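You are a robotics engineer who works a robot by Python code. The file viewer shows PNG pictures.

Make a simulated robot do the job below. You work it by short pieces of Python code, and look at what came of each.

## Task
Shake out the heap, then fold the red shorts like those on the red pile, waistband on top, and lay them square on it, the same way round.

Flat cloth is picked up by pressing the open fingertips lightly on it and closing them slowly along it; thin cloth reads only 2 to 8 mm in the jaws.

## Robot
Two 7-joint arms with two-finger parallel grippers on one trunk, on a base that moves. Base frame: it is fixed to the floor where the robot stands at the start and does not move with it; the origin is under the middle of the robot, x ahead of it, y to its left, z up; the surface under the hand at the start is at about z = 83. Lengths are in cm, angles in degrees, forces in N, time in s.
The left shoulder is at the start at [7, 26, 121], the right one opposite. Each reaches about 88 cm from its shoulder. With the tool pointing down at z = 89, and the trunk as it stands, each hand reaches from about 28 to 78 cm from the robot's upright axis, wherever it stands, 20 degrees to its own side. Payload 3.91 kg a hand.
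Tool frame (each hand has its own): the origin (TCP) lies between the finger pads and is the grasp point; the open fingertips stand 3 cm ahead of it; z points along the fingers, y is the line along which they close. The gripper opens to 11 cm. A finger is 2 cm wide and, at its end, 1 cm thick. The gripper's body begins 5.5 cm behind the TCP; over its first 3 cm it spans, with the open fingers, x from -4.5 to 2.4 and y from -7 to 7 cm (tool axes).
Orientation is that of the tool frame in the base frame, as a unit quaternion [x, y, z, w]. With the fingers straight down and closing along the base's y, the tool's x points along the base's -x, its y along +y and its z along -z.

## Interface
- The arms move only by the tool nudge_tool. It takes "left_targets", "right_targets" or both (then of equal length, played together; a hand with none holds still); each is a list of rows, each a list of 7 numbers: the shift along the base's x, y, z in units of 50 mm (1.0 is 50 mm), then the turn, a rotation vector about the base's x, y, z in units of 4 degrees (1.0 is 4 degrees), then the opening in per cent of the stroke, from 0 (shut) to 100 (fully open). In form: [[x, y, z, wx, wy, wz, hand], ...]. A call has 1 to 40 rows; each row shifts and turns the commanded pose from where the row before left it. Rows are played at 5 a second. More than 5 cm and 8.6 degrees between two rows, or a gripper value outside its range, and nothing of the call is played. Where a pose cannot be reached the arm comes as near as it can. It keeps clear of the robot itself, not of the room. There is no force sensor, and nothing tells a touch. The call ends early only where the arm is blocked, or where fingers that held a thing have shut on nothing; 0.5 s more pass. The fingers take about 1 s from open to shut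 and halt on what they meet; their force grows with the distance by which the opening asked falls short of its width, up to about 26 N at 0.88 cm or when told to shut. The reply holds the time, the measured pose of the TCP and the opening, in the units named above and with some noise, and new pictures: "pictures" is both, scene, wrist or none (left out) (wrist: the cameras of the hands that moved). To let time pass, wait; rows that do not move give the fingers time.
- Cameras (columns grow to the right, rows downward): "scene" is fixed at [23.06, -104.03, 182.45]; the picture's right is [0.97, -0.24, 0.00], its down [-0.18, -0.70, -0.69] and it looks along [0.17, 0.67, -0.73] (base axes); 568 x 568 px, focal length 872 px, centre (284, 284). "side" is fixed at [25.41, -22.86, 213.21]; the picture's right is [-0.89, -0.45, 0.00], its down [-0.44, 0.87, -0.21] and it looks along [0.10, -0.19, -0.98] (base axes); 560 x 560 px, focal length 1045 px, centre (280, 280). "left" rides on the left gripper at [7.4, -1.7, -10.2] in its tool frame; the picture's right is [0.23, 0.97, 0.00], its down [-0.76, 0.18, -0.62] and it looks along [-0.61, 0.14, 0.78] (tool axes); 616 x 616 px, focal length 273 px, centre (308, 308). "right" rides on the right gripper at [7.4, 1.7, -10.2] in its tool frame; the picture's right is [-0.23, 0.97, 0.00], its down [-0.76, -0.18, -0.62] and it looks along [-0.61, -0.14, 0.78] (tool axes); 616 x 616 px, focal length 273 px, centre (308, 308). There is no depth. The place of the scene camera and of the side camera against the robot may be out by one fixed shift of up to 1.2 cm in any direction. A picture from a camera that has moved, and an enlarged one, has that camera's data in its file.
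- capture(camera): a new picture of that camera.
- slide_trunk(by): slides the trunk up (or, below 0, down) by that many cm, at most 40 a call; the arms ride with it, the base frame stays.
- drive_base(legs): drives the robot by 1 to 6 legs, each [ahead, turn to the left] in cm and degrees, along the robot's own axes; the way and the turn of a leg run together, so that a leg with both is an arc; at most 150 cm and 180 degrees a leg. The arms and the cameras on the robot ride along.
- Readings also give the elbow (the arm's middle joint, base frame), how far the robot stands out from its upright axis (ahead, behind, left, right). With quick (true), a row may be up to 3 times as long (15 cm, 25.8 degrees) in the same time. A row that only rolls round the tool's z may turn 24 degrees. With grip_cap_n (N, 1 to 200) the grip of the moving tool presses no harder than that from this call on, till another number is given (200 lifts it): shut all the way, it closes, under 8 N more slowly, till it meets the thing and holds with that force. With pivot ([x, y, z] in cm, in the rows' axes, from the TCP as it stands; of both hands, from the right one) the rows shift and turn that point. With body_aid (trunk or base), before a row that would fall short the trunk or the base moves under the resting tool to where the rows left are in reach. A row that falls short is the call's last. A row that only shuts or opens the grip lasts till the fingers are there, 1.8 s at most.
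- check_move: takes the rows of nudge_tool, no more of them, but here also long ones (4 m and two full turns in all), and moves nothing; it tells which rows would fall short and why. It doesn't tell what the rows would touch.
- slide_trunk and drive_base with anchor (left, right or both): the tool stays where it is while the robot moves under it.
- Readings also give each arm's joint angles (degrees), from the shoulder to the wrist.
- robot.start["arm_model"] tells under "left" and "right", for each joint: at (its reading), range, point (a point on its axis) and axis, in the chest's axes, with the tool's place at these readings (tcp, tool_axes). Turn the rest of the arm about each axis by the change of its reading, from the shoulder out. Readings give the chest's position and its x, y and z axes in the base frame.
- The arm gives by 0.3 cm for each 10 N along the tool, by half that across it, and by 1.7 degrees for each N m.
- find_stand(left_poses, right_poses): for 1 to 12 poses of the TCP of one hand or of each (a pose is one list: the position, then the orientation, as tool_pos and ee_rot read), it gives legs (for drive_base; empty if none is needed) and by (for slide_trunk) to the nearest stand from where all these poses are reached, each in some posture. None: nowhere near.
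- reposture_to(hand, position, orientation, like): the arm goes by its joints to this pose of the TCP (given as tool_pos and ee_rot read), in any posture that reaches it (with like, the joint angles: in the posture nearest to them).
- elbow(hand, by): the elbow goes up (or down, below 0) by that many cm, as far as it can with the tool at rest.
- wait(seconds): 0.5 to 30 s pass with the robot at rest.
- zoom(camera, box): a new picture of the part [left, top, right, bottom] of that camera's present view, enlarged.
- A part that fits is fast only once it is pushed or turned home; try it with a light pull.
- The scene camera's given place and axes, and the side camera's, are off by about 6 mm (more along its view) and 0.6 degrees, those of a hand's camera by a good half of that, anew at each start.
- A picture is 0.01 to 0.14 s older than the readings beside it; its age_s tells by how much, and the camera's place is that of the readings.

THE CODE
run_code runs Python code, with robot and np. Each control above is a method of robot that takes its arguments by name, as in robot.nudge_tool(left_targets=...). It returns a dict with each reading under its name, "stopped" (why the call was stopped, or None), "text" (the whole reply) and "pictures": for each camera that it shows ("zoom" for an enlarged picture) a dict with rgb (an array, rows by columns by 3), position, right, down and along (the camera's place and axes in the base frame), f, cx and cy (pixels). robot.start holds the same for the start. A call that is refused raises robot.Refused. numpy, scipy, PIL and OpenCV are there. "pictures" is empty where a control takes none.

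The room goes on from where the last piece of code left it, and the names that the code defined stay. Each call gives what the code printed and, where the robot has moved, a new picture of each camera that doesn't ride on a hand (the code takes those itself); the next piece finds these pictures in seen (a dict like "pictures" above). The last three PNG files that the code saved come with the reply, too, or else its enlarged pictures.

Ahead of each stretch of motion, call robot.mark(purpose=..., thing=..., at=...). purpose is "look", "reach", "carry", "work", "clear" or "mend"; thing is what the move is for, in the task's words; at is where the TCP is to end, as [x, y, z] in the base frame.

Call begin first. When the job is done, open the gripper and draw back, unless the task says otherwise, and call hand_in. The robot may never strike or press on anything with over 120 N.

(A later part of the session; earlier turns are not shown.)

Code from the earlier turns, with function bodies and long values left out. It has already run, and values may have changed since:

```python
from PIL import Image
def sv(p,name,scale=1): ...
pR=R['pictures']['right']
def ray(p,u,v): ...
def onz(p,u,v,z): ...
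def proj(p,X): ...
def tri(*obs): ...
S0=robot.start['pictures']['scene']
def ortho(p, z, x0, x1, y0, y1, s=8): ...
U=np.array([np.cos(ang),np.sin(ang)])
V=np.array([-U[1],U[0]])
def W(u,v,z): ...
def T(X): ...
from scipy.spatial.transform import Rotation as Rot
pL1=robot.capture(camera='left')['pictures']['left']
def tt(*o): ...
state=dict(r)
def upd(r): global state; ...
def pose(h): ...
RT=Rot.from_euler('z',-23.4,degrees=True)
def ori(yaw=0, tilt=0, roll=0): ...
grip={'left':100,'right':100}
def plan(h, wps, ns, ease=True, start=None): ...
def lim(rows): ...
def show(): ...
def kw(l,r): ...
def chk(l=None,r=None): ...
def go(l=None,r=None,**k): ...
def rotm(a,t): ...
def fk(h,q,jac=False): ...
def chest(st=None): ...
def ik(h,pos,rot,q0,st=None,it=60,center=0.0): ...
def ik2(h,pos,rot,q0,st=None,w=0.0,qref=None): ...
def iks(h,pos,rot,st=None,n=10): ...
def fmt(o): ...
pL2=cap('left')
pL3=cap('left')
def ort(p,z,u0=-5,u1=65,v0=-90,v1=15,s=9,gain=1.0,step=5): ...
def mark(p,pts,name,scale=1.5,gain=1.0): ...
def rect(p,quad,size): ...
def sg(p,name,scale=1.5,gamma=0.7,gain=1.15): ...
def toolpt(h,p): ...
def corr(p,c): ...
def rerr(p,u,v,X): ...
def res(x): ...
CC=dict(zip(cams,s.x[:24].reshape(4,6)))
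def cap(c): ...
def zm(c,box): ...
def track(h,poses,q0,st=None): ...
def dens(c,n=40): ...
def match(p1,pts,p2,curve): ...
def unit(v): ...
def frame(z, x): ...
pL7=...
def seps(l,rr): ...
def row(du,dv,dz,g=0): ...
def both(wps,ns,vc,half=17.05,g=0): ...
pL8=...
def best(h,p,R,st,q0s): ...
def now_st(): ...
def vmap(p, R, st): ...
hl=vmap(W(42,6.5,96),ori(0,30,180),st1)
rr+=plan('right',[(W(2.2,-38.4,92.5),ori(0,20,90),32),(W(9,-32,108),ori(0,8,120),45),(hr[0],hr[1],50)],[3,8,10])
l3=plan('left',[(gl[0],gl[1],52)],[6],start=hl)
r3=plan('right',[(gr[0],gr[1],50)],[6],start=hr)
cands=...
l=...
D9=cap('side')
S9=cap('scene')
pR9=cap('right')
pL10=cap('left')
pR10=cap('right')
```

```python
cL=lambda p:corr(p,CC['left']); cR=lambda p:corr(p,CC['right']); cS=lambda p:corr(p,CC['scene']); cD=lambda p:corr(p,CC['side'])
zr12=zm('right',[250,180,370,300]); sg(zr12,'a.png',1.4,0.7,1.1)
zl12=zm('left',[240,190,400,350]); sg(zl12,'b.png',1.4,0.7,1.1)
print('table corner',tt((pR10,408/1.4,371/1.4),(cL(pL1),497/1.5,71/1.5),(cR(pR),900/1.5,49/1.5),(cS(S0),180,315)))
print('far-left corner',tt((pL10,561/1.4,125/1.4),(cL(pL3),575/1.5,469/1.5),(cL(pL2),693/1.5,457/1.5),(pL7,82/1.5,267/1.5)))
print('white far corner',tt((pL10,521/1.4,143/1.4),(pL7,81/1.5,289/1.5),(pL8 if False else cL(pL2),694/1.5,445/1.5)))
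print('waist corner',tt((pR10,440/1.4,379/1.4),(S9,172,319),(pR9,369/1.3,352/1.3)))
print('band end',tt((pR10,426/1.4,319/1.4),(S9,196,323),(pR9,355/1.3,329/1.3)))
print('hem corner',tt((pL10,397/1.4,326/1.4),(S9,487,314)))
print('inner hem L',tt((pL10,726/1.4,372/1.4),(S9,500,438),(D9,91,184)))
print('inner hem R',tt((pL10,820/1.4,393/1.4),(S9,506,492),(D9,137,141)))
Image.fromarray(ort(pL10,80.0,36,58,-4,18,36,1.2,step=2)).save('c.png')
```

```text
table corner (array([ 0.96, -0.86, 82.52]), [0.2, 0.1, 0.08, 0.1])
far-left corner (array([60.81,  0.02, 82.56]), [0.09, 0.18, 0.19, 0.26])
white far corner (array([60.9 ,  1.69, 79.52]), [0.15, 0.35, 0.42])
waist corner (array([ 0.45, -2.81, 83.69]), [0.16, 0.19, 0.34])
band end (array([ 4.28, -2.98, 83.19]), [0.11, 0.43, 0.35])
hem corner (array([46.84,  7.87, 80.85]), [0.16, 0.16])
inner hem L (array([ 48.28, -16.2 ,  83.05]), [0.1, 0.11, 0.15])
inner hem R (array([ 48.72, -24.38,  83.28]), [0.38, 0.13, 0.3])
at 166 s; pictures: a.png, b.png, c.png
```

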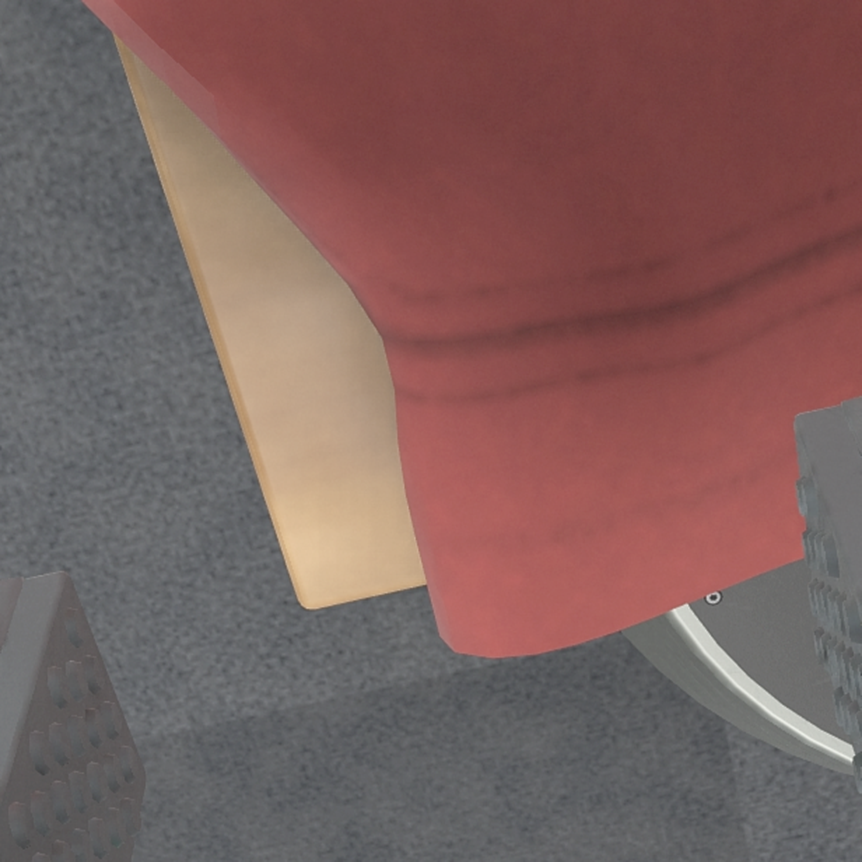

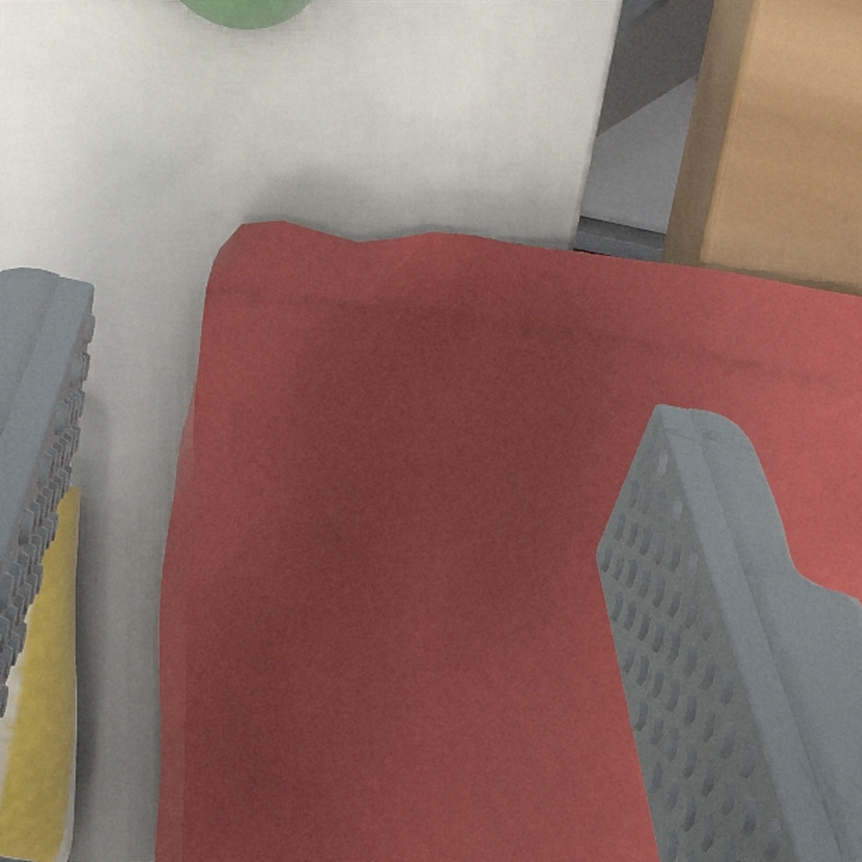

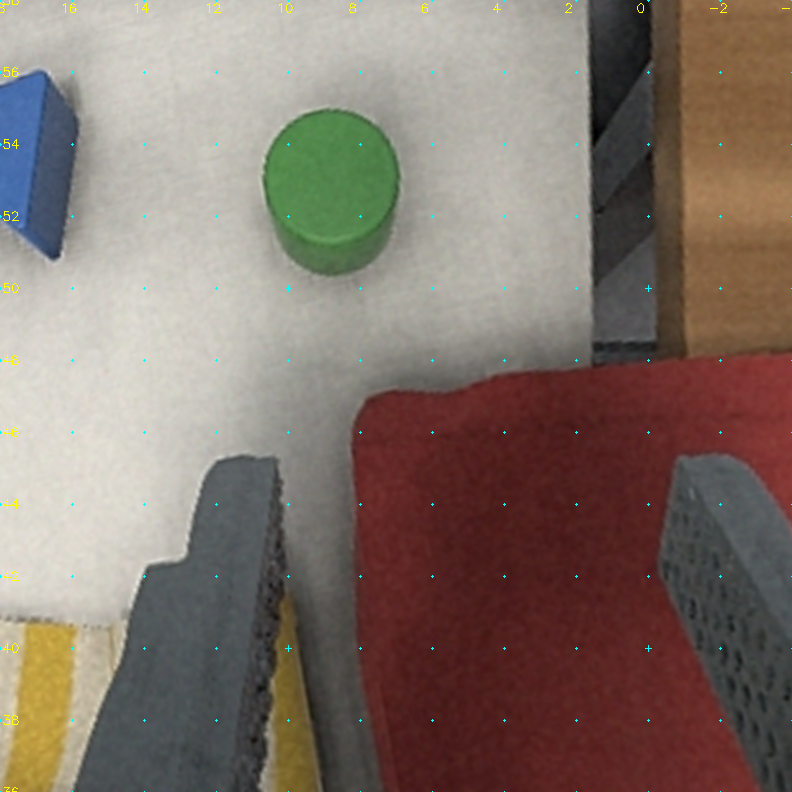

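```python
RLp=ori(0,30,180); RRp=ori(0,0,180)
gl=W(43.9,6.4,82.65); gr=W(3.0,-4.4,85.7)
l=plan('left',[(W(43.5,6.4,87),RLp,46),(gl,RLp,45)],[3,4]); rr=plan('right',[(W(3.2,-4.4,89),RRp,46),(gr,RRp,45)],[3,4])
l2=plan('left',[(W(44,3,92),RLp,0),(W(44,-12,105),ori(7,35,180),0)],[4,8],start=(gl,RLp)); r2=plan('right',[(W(2.8,-8,91.5),RRp,0),(W(2,-19,98),ori(7,0,180),0)],[4,8],start=(gr,RRp))
c=chk(l=l+l2,r=rr+r2)
if 'every row' in c['text']:
    robot.mark(purpose='reach',thing='the red shorts (left hem corner and left waist corner)',at=[float(x) for x in gl])
    go(l=l,r=rr)
    sg(zm('left',[190,130,430,370]),'a.png',1.3,0.7,1.1); sg(zm('right',[190,130,430,370]),'b.png',1.3,0.7,1.1); sg(zm('scene',[430,260,530,360]),'c.png',1.3,0.7,1.1)
```

```text
[(np.float64(3.41), np.float64(1.23)), (np.float64(2.91), np.float64(1.0))]
every row is in reach
left uvz [43.88  6.38 83.26] zax [ 0.51 -0.   -0.86] yax [ 0. -1.  0.] w 4.99 q [83.2, 1.1, -105.3, 37.4, -46.1, -1.6, -70.8] elbow [  7.98   9.77 111.7 ]
right uvz [ 2.99 -4.44 86.26] zax [ 0.01 -0.01 -1.  ] yax [-0.   -1.    0.01] w 5.0 q [101.3, -23.2, -110.6, 95.9, -64.5, 8.0, 49.9] elbow [ 15.36 -21.9  122.5 ]
base [-25.26 -27.99] 20.8 chest z 116.96 t 167.6 stopped None
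at 168 s; pictures: scene, side, a.png, b.png, c.png
```

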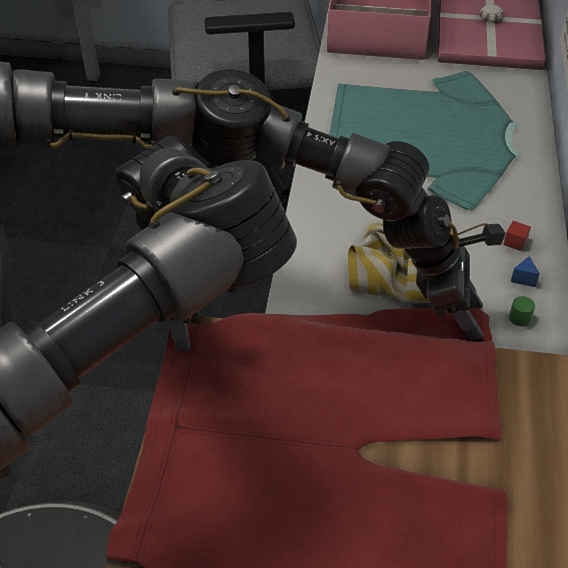

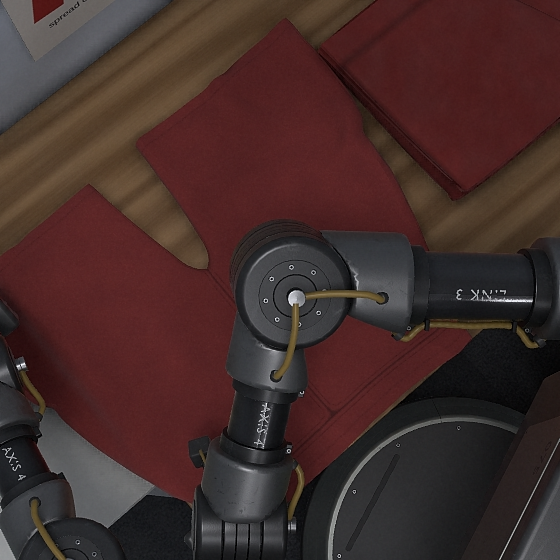

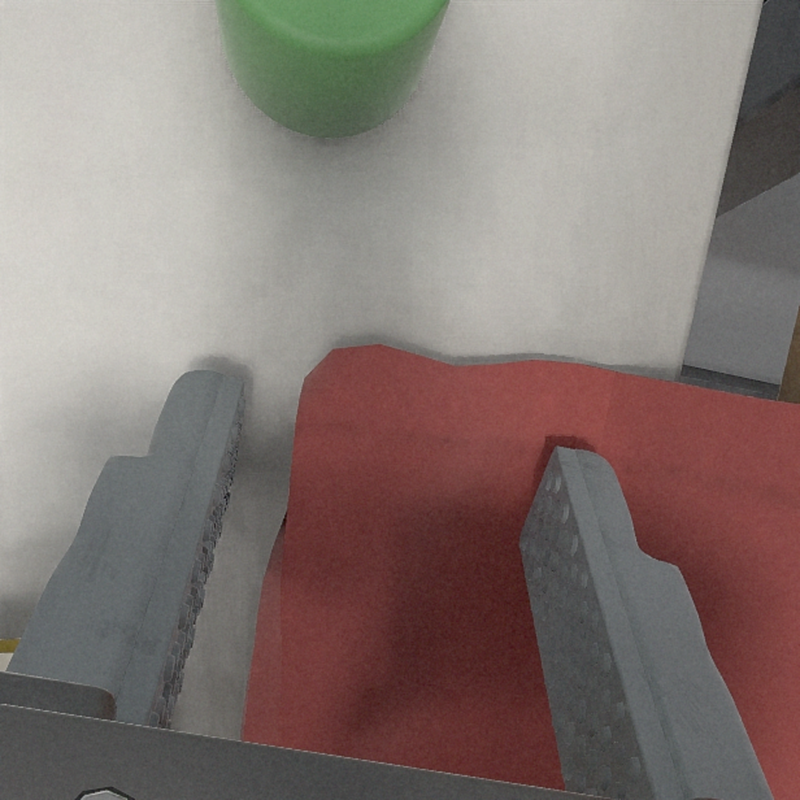

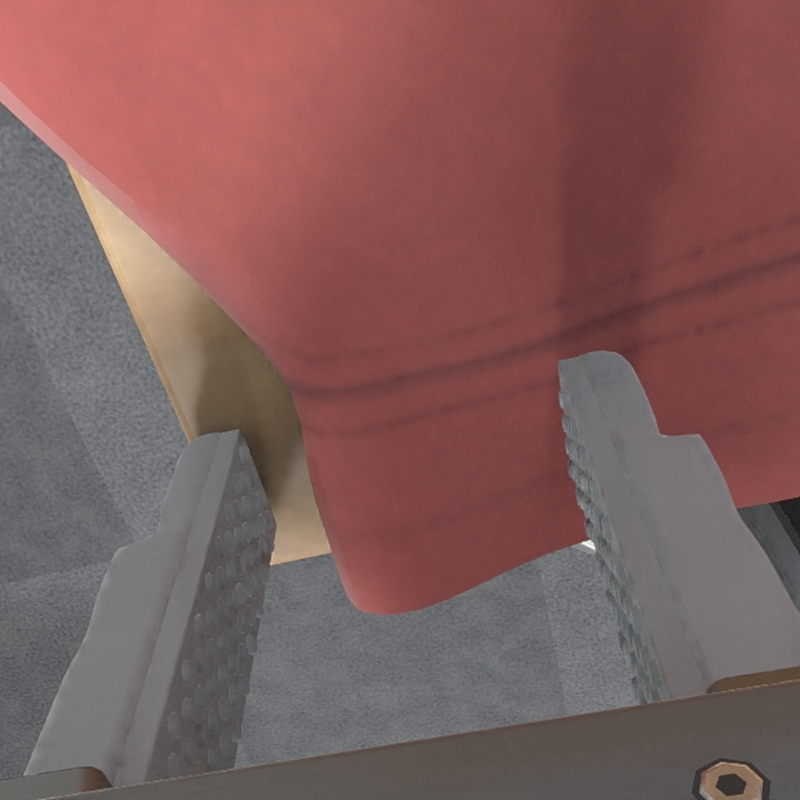

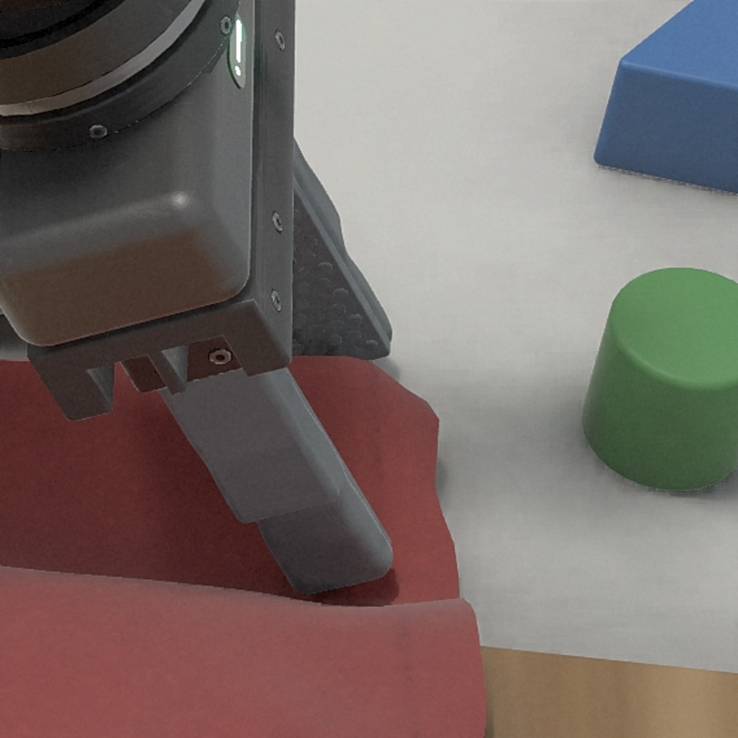

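```python
print(state['text'])
upd(robot.wait(seconds=0.5)); show()
```

```text
t: 167.6
left_tool_pos: [71.51, -26.77, 83.26]
left_ee_rot: [0.945, -0.195, 0.258, 0.055]
left_width: 4.99
left_joint angles: [83.2, 1.1, -105.3, 37.4, -46.1, -1.6, -70.8]
left_elbow: [39.9, -9.4, 111.7]
right_tool_pos: [29.68, -20.46, 86.26]
right_ee_rot: [0.979, -0.204, 0.002, 0.004]
right_width: 5.0
right_joint angles: [101.3, -23.2, -110.6, 95.9, -64.5, 8.0, 49.9]
right_elbow: [34.1, -41.4, 122.5]
left joints allow a turn about the tool's z of: [130.0, -270.0]
right joints allow a turn about the tool's z of: [120.0, -220.0]
trunk travel left (down, up): [-67.9, 26.1]
robot x, y, heading: [-5.6, -30.86, -2.6]
stands out: [80.0, 28.0, 32.0, 34.0]
chest position: [-5.88, -31.16, 116.96]
chest axes: [[0.999, -0.0446, 0.0023], [0.0446, 0.999, 0.0001], [-0.0023, 0.0, 1.0]]
left uvz [43.88  6.39 83.26] zax [ 0.51 -0.01 -0.86] yax [ 0.   -1.    0.01] w 4.99 q [83.2, 1.3, -105.2, 37.6, -46.1, -1.6, -70.8] elbow [  7.94   9.86 111.6 ]
right uvz [ 2.98 -4.43 86.25] zax [ 0.01 -0.01 -1.  ] yax [-0.   -1.    0.01] w 5.0 q [101.4, -23.3, -110.6, 95.7, -64.7, 8.3, 49.8] elbow [ 15.32 -21.81 122.5 ]
base [-25.26 -27.99] 20.8 chest z 116.91 t 168.1 stopped None
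at 168 s; pictures: scene, side
```

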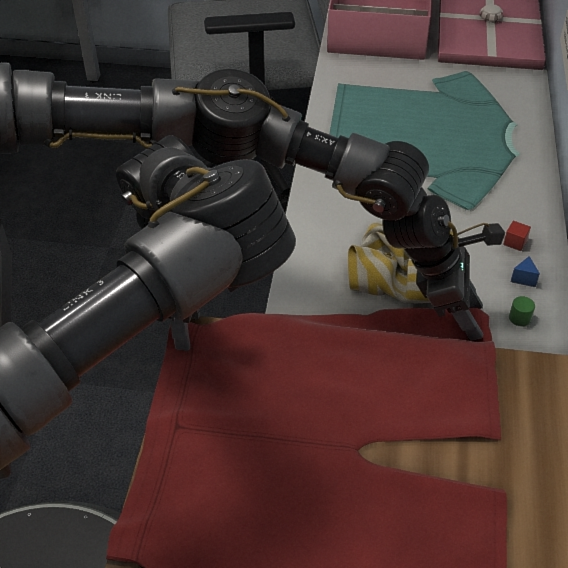

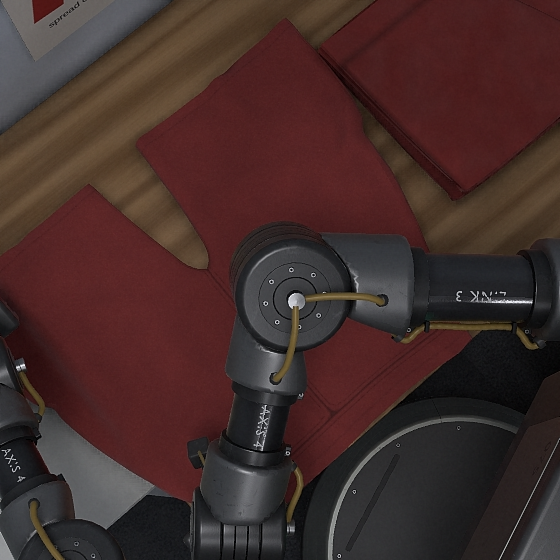

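```python
def rowr(du,dv,dz,ru=0,rv=0,rz=0,g=0):
    d=U*du+V*dv; w=U*ru+V*rv; return [float(d[0]/5),float(d[1]/5),float(dz/5),float(w[0]/4),float(w[1]/4),float(rz/4),float(g)]
cl=[rowr(0,-0.1,0.15,-2.5,g=42)]+[rowr(0,-0.2,0,g=g) for g in (36,30,24,18,12,6)]+[rowr(0,-0.1,0.1,g=0),rowr(0,0,0,g=0)]
go(l=cl,r=cl)
sg(zm('left',[190,130,430,370]),'a.png',1.3,0.7,1.1); sg(zm('right',[190,130,430,370]),'b.png',1.3,0.7,1.1); sg(zm('scene',[430,260,530,360]),'c.png',1.3,0.7,1.1)
```

```text
left uvz [43.84  5.12 83.27] zax [ 0.51 -0.04 -0.86] yax [-0.   -1.    0.05] w 0.4 q [83.0, 1.7, -103.8, 39.5, -45.9, -1.7, -69.6] elbow [  7.86  10.05 111.6 ]
right uvz [ 2.95 -5.69 86.26] zax [ 0.   -0.04 -1.  ] yax [-0.   -1.    0.04] w 0.88 q [98.5, -21.9, -107.4, 96.6, -70.4, 7.5, 49.1] elbow [ 16.19 -22.3  121.  ]
base [-25.26 -27.99] 20.8 chest z 116.89 t 170.3 stopped None
at 170 s; pictures: scene, side, a.png, b.png, c.png
```

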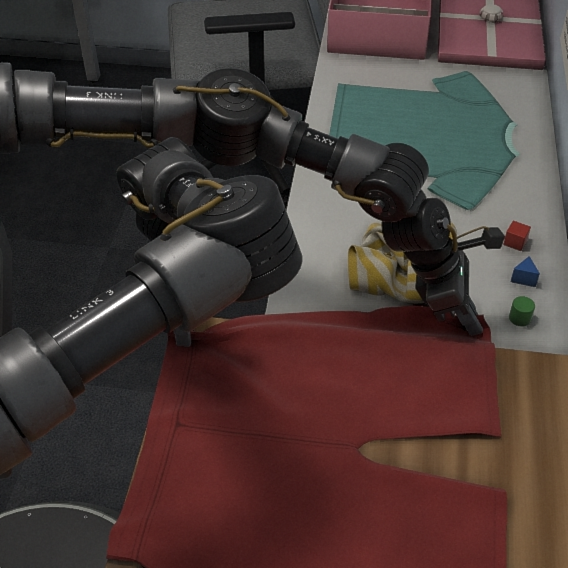

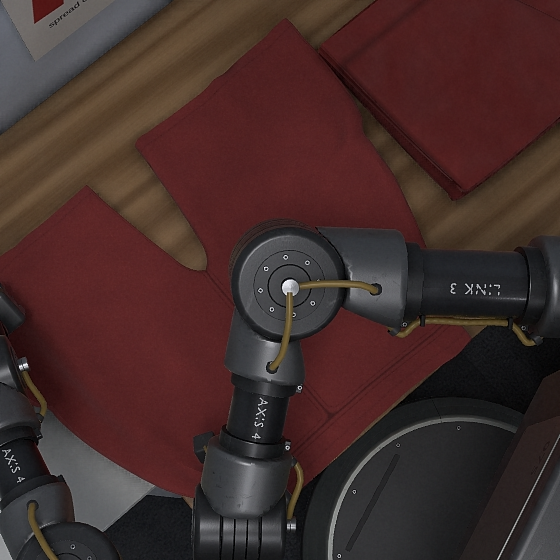

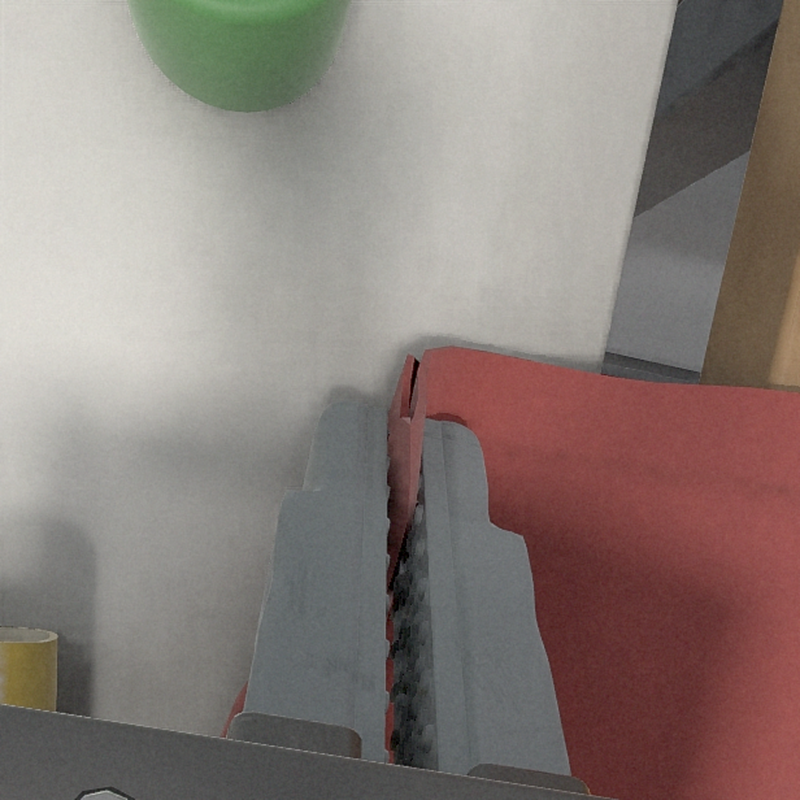

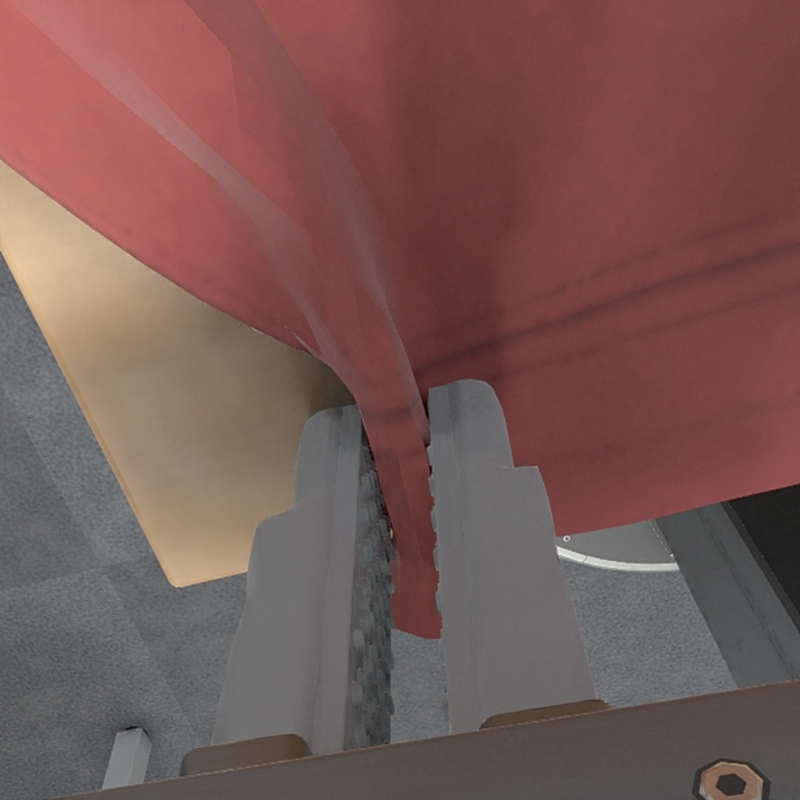

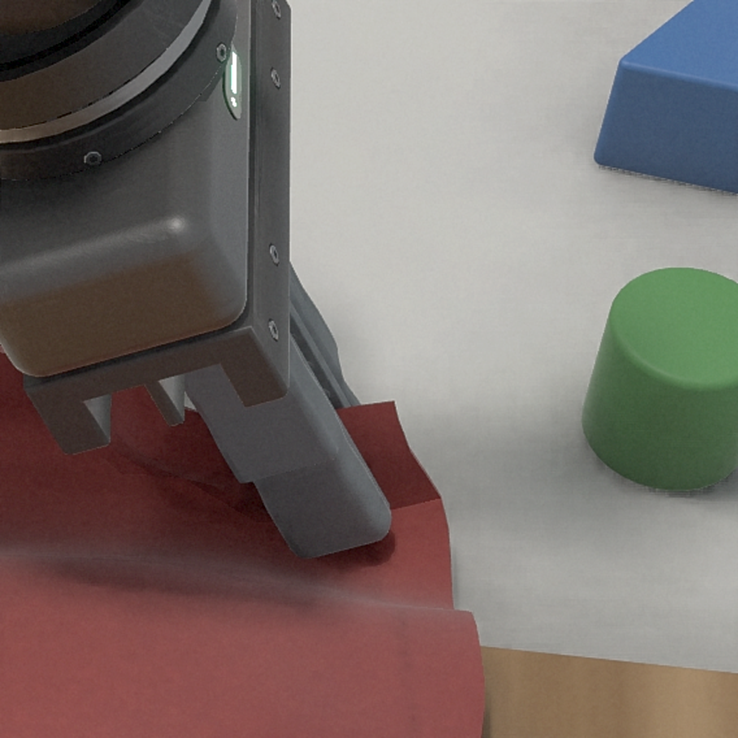

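```python
robot.mark(purpose='work',thing='the red shorts (fold leg on leg)',at=[float(x) for x in W(48,-47,87)])
l=plan('left',[(W(44,2,92),RLp,0),(W(44,-12,105.3),ori(7,35,180),0)],[4,8]); rr=plan('right',[(W(2.8,-9,91.5),RRp,0),(W(2,-19,98.3),ori(7,0,180),0)],[4,8])
c=chk(l=l,r=rr)
if 'every row' in c['text']:
    go(l=l,r=rr); sg(cap('left'),'l.png',1.2,0.8,1.0); sg(cap('right'),'r.png',1.2,0.8,1.0)
```

```text
[(np.float64(2.96), np.float64(1.23)), (np.float64(1.8), np.float64(1.0))]
every row is in reach
left uvz [ 44.06 -12.08 104.9 ] zax [ 0.56  0.07 -0.83] yax [ 0.12 -0.99 -0.01] w 0.36 q [103.5, -16.9, -95.2, 39.5, -69.5, -8.4, -47.1] elbow [  9.24  -2.21 124.9 ]
right uvz [  2.09 -19.1   97.87] zax [ 0.01  0.   -1.  ] yax [ 0.12 -0.99 -0.  ] w 0.85 q [114.2, -4.8, -94.1, 134.8, -68.7, 12.5, 64.9] elbow [ 20.44 -32.12 132.1 ]
base [-25.26 -27.99] 20.8 chest z 116.93 t 173.3 stopped None
at 174 s; pictures: scene, side, l.png, r.png
```

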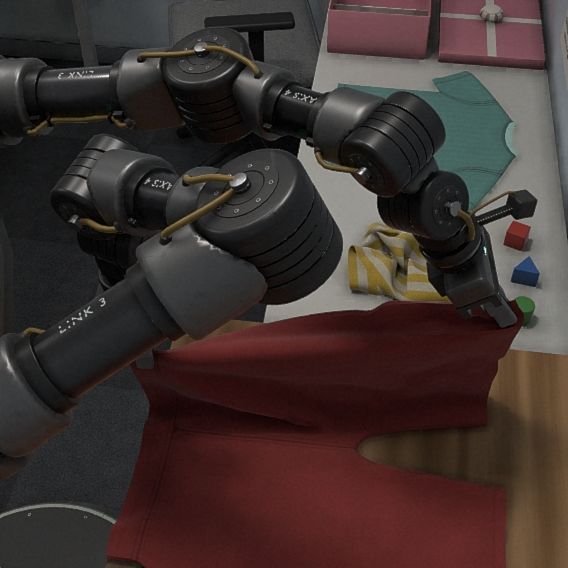

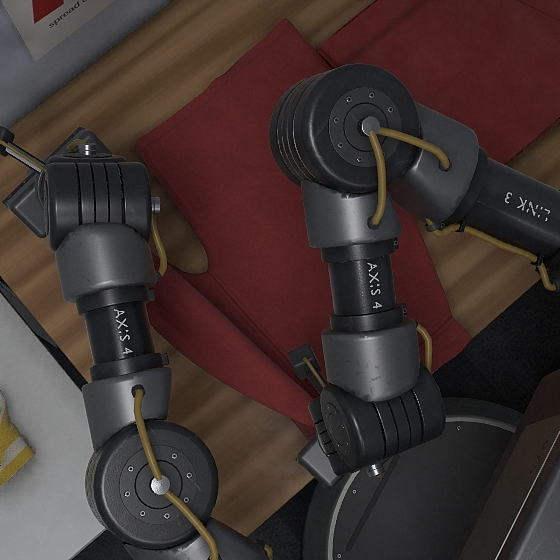

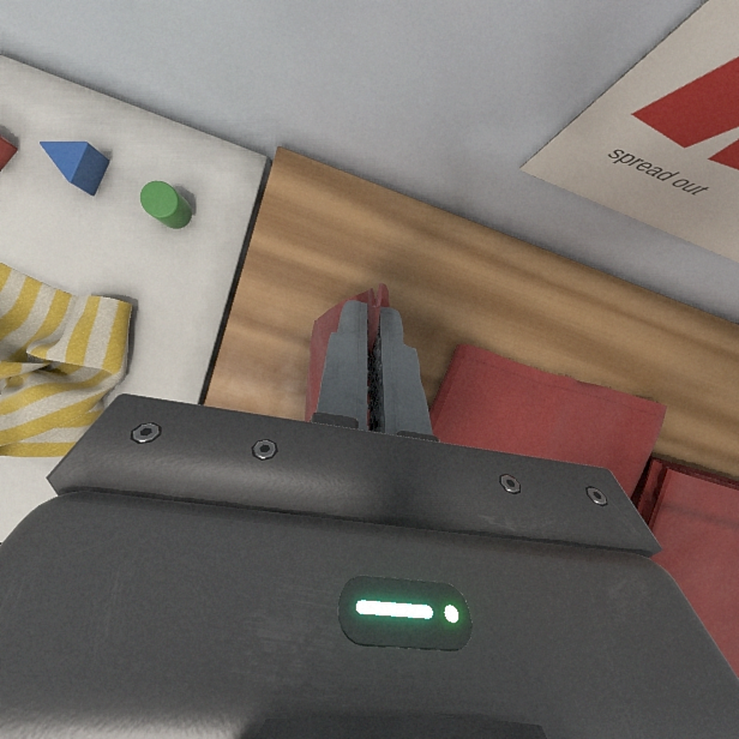

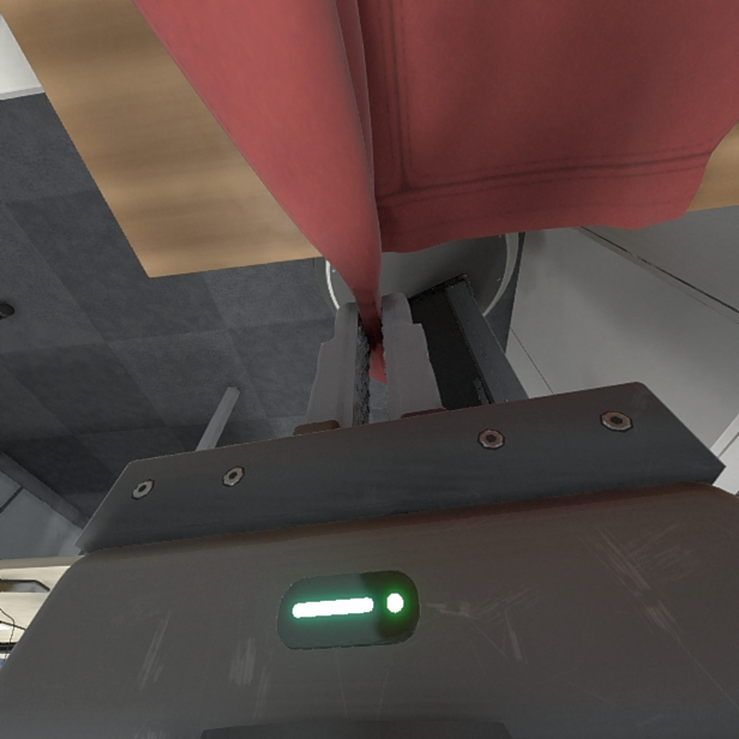

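```python
upd(robot.drive_base(legs=[[0,-17]])); show()
res_=robot.drive_base(legs=[[0,-27]],anchor='both'); upd(res_); show()
if res_['stopped']: print(res_['text'])
sg(cap('left'),'l.png',1.2,0.8,1.0); sg(cap('right'),'r.png',1.2,0.8,1.0)
```

```text
left uvz [ 45.78 -32.94 104.83] zax [ 0.55 -0.09 -0.83] yax [-0.17 -0.99 -0.01] w 0.38 q [103.4, -16.8, -95.2, 39.6, -69.5, -8.5, -47.0] elbow [ 15.34 -13.3  124.9 ]
right uvz [  3.56 -27.52  97.81] zax [ 0.01  0.   -1.  ] yax [-0.17 -0.98 -0.  ] w 0.85 q [114.1, -4.8, -94.2, 134.8, -68.7, 12.4, 64.9] elbow [ 17.35 -45.12 132.  ]
base [-24.58 -28.42] 3.9 chest z 116.93 t 176.2 stopped None
left uvz [ 45.73 -33.36 104.86] zax [ 0.55 -0.1  -0.83] yax [-0.18 -0.98 -0.  ] w 0.36 q [103.2, 20.4, -91.0, 82.2, -83.7, -20.3, -20.9] elbow [ 26.97  -7.94 125.3 ]
right uvz [  3.61 -27.62  97.78] zax [ 0. -0. -1.] yax [-0.17 -0.98  0.  ] w 0.85 q [115.3, -20.7, -93.0, 115.5, -68.9, 15.9, 39.5] elbow [  7.67 -49.96 131.5 ]
base [-25.36 -28.08] -19.0 chest z 117.04 t 180.4 stopped None
at 181 s; pictures: scene, side, l.png, r.png
```

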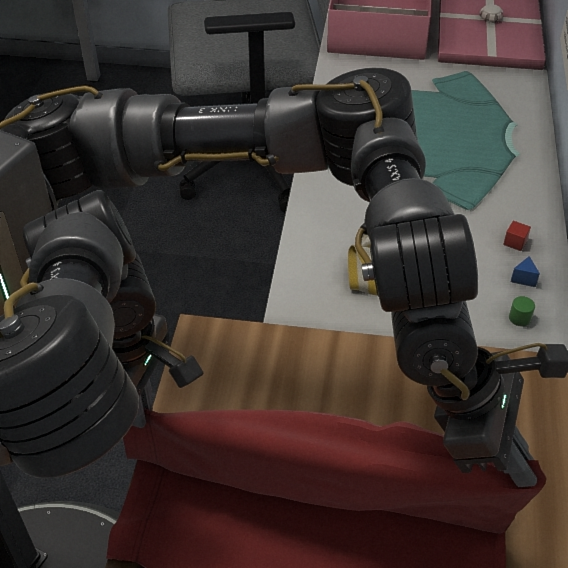

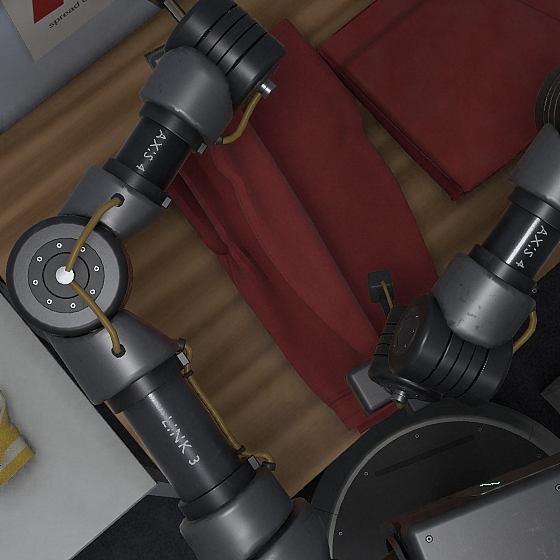

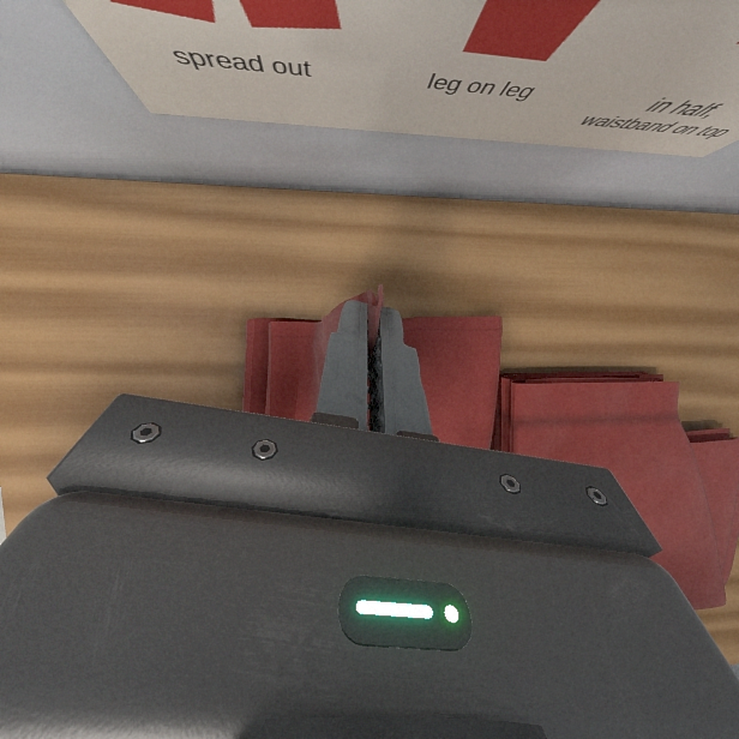

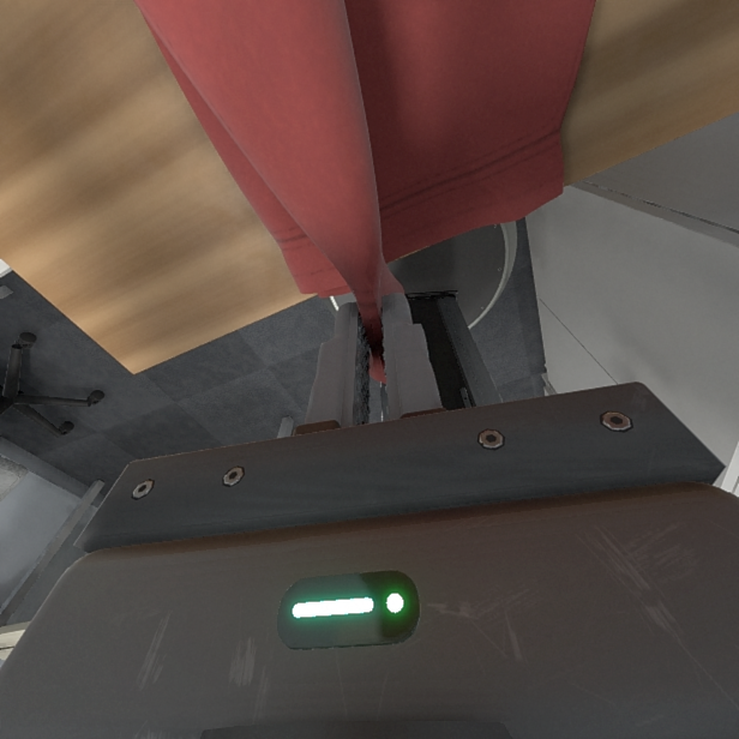

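```python
def lean(R,a): return RT*Rot.from_euler('x',a,degrees=True)*RT.inv()*R   # a>0: fingers point to the left
for tl,ln in ((33,12),(35,6),(35,0),(40,0),(42,-6)):
    RLe=lean(ori(0,tl,180),ln); RRe=lean(ori(0,0,180),22)
    l=plan('left',[(W(46.2,-42,96.5),lean(ori(-4,tl,180),ln/2),0),(W(46.3,-47.2-3*np.sin(np.radians(ln)),87.6),RLe,0)],[5,6])
    rr=plan('right',[(W(3.8,-33.5,93),lean(ori(-4,0,180),10),0),(W(3.8,-37.3,87.3),RRe,0)],[5,6])
    c=chk(l=l,r=rr); print(tl,ln)
    if 'every row' in c['text']: break
```

```text
[(np.float64(2.89), np.float64(2.01)), (np.float64(1.83), np.float64(2.75))]
every row is in reach
33 12
at 181 s; pictures: scene, side
```

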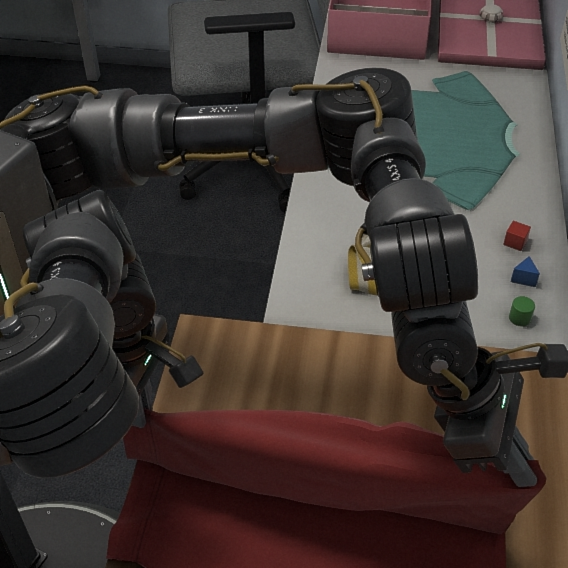

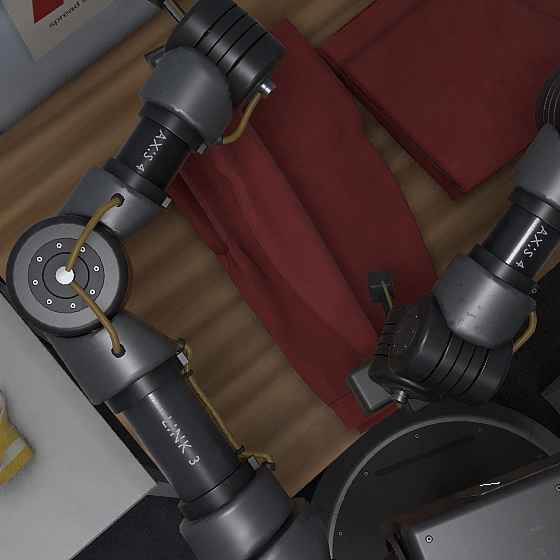

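```python
l=plan('left',[(W(46.2,-42,96.5),lean(ori(-4,tl,180),ln/2),0),(W(46.3,-47.5,88.1),RLe,0)],[5,6])
rr=plan('right',[(W(3.8,-33.5,93),lean(ori(-4,0,180),10),0),(W(3.8,-37.0,87.5),RRe,0)],[5,6])
go(l=l,r=rr); pL11=cap('left'); pR11=cap('right'); sg(pL11,'l.png',1.4,0.8,1.0); sg(pR11,'r.png',1.4,0.8,1.0)
D10=cap('side'); Image.fromarray(ort(D10,83.6,-5,60,-60,-5,15,1.6)).save('a.png')
```

```text
left uvz [ 46.2  -47.47  88.13] zax [ 0.55  0.18 -0.82] yax [ 0.   -0.98 -0.21] w 0.38 q [82.9, -21.9, -74.5, 3.3, -59.4, -47.0, -65.0] elbow [ 16.36 -33.02 113.6 ]
right uvz [  3.83 -37.09  87.49] zax [ 0.    0.37 -0.93] yax [-0.   -0.93 -0.37] w 0.86 q [92.0, 7.4, -104.6, 130.6, -56.0, -12.1, 9.4] elbow [  8.12 -69.38 117.6 ]
base [-25.36 -28.08] -19.0 chest z 117.01 t 183.9 stopped None
at 184 s; pictures: scene, side, l.png, r.png, a.png
```

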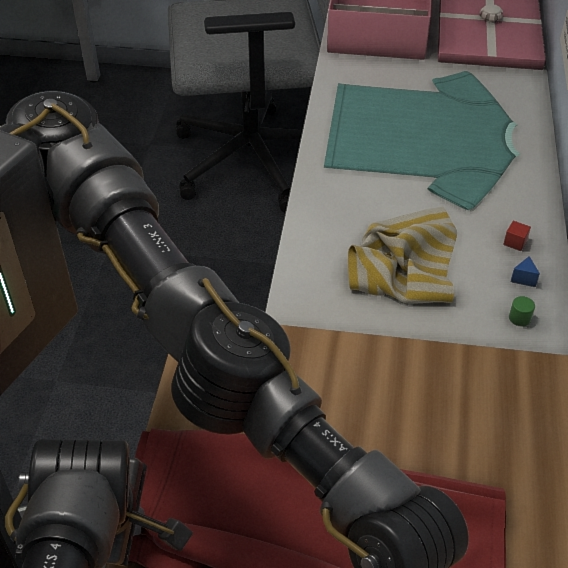

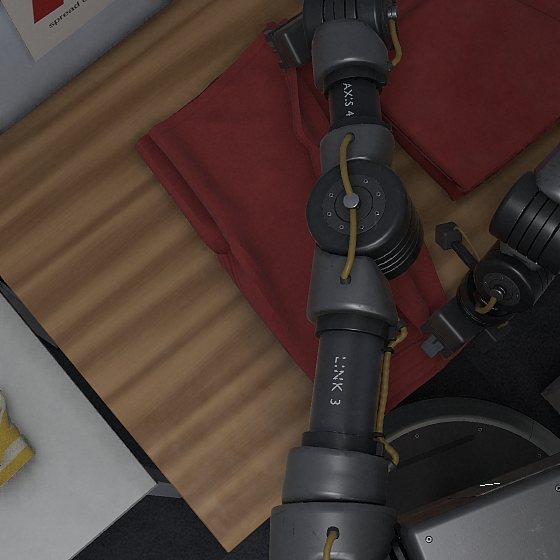

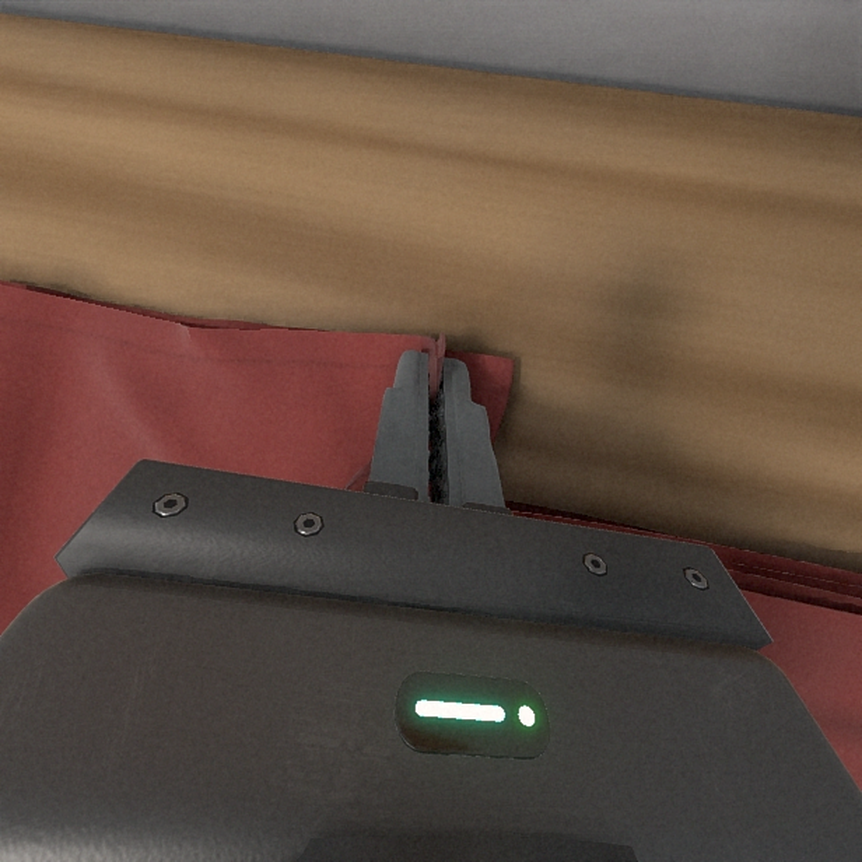

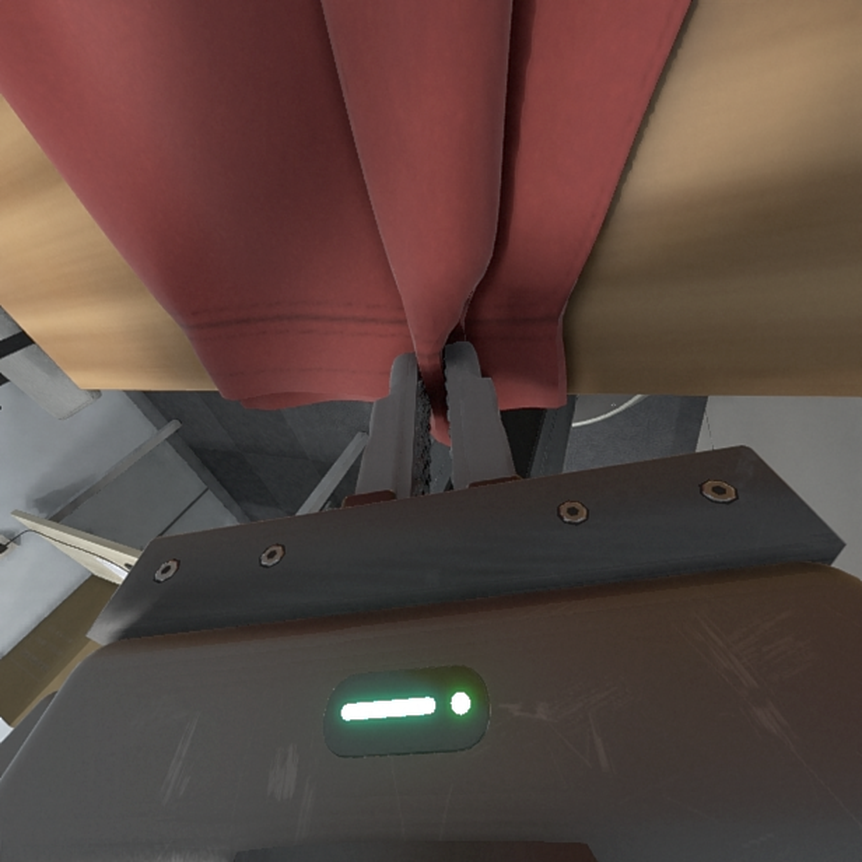

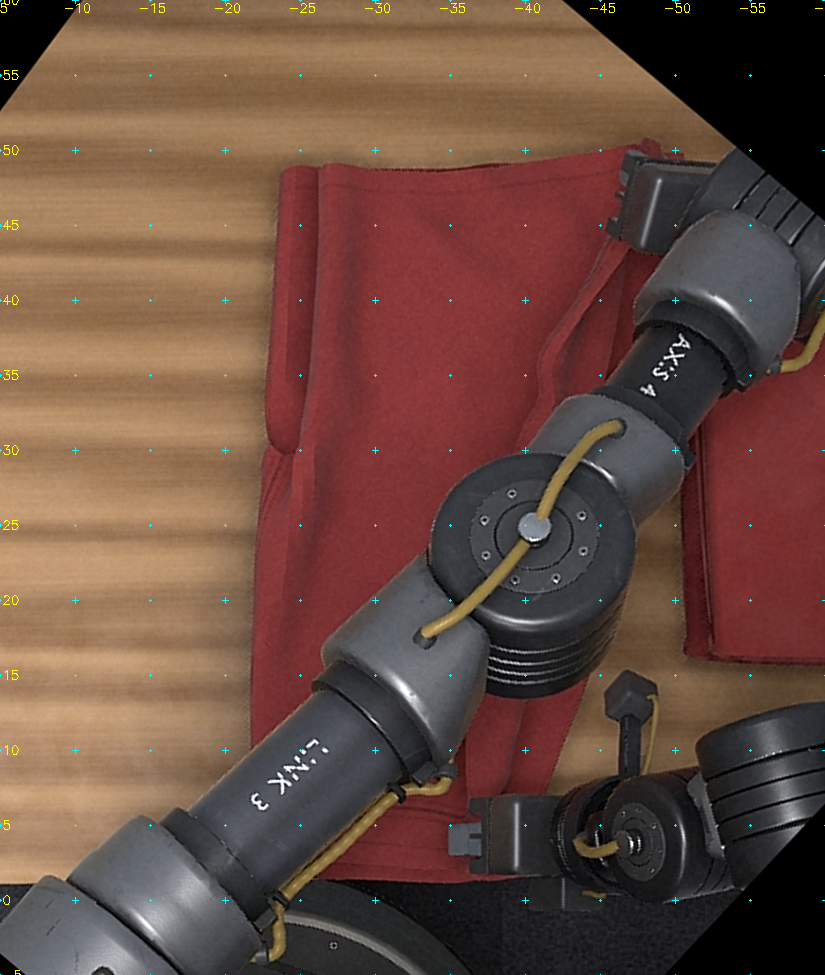

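```python
robot.mark(purpose='clear',thing='the red shorts (let go, brushing the edge flat)',at=[float(x) for x in W(46,-52,93)])
l=[[0,0,0,0,0,0,28]]; rr=[[0,0,0,0,0,0,28]]; grip['left']=grip['right']=28
l+=plan('left',[(W(46.3,-50.3,88.1),lean(ori(0,35,180),-5),28),(W(46.3,-52.5,88.8),lean(ori(0,35,180),-15),28),(W(44.5,-52,95),lean(ori(0,35,180),-15),35)],[3,3,3],ease=False)
rr+=plan('right',[(W(3.8,-40.5,87.7),lean(ori(0,0,180),22),28),(W(3.8,-44,88),lean(ori(0,0,180),15),28),(W(5,-45,95),lean(ori(0,0,180),8),35)],[3,3,3],ease=False)
grip['left']=grip['right']=0
c=chk(l=l,r=rr)
if 'every row' in c['text']:
    go(l=l,r=rr); pL11=cap('left'); pR11=cap('right'); sg(pL11,'l.png',1.4,0.8,1.0); sg(pR11,'r.png',1.4,0.8,1.0)
    D10=cap('side'); Image.fromarray(ort(D10,83.6,-5,60,-60,-5,15,1.6)).save('a.png')
```

```text
[(np.float64(2.98), np.float64(5.75)), (np.float64(3.35), np.float64(2.33))]
every row is in reach
left uvz [ 44.55 -51.96  95.06] zax [ 0.57 -0.21 -0.79] yax [-0.   -0.97  0.26] w 3.87 q [83.8, -3.0, -73.1, 50.8, -69.2, -43.0, -27.7] elbow [ 23.77 -22.95 113.7 ]
right uvz [  4.9  -44.73  95.04] zax [-0.    0.14 -0.99] yax [ 0.   -0.99 -0.14] w 3.87 q [108.7, 11.2, -101.7, 134.7, -63.6, 5.5, 14.5] elbow [  5.48 -71.07 128.4 ]
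base [-25.36 -28.08] -19.0 chest z 116.87 t 187.8 stopped None
at 188 s; pictures: scene, side, l.png, r.png, a.png
```

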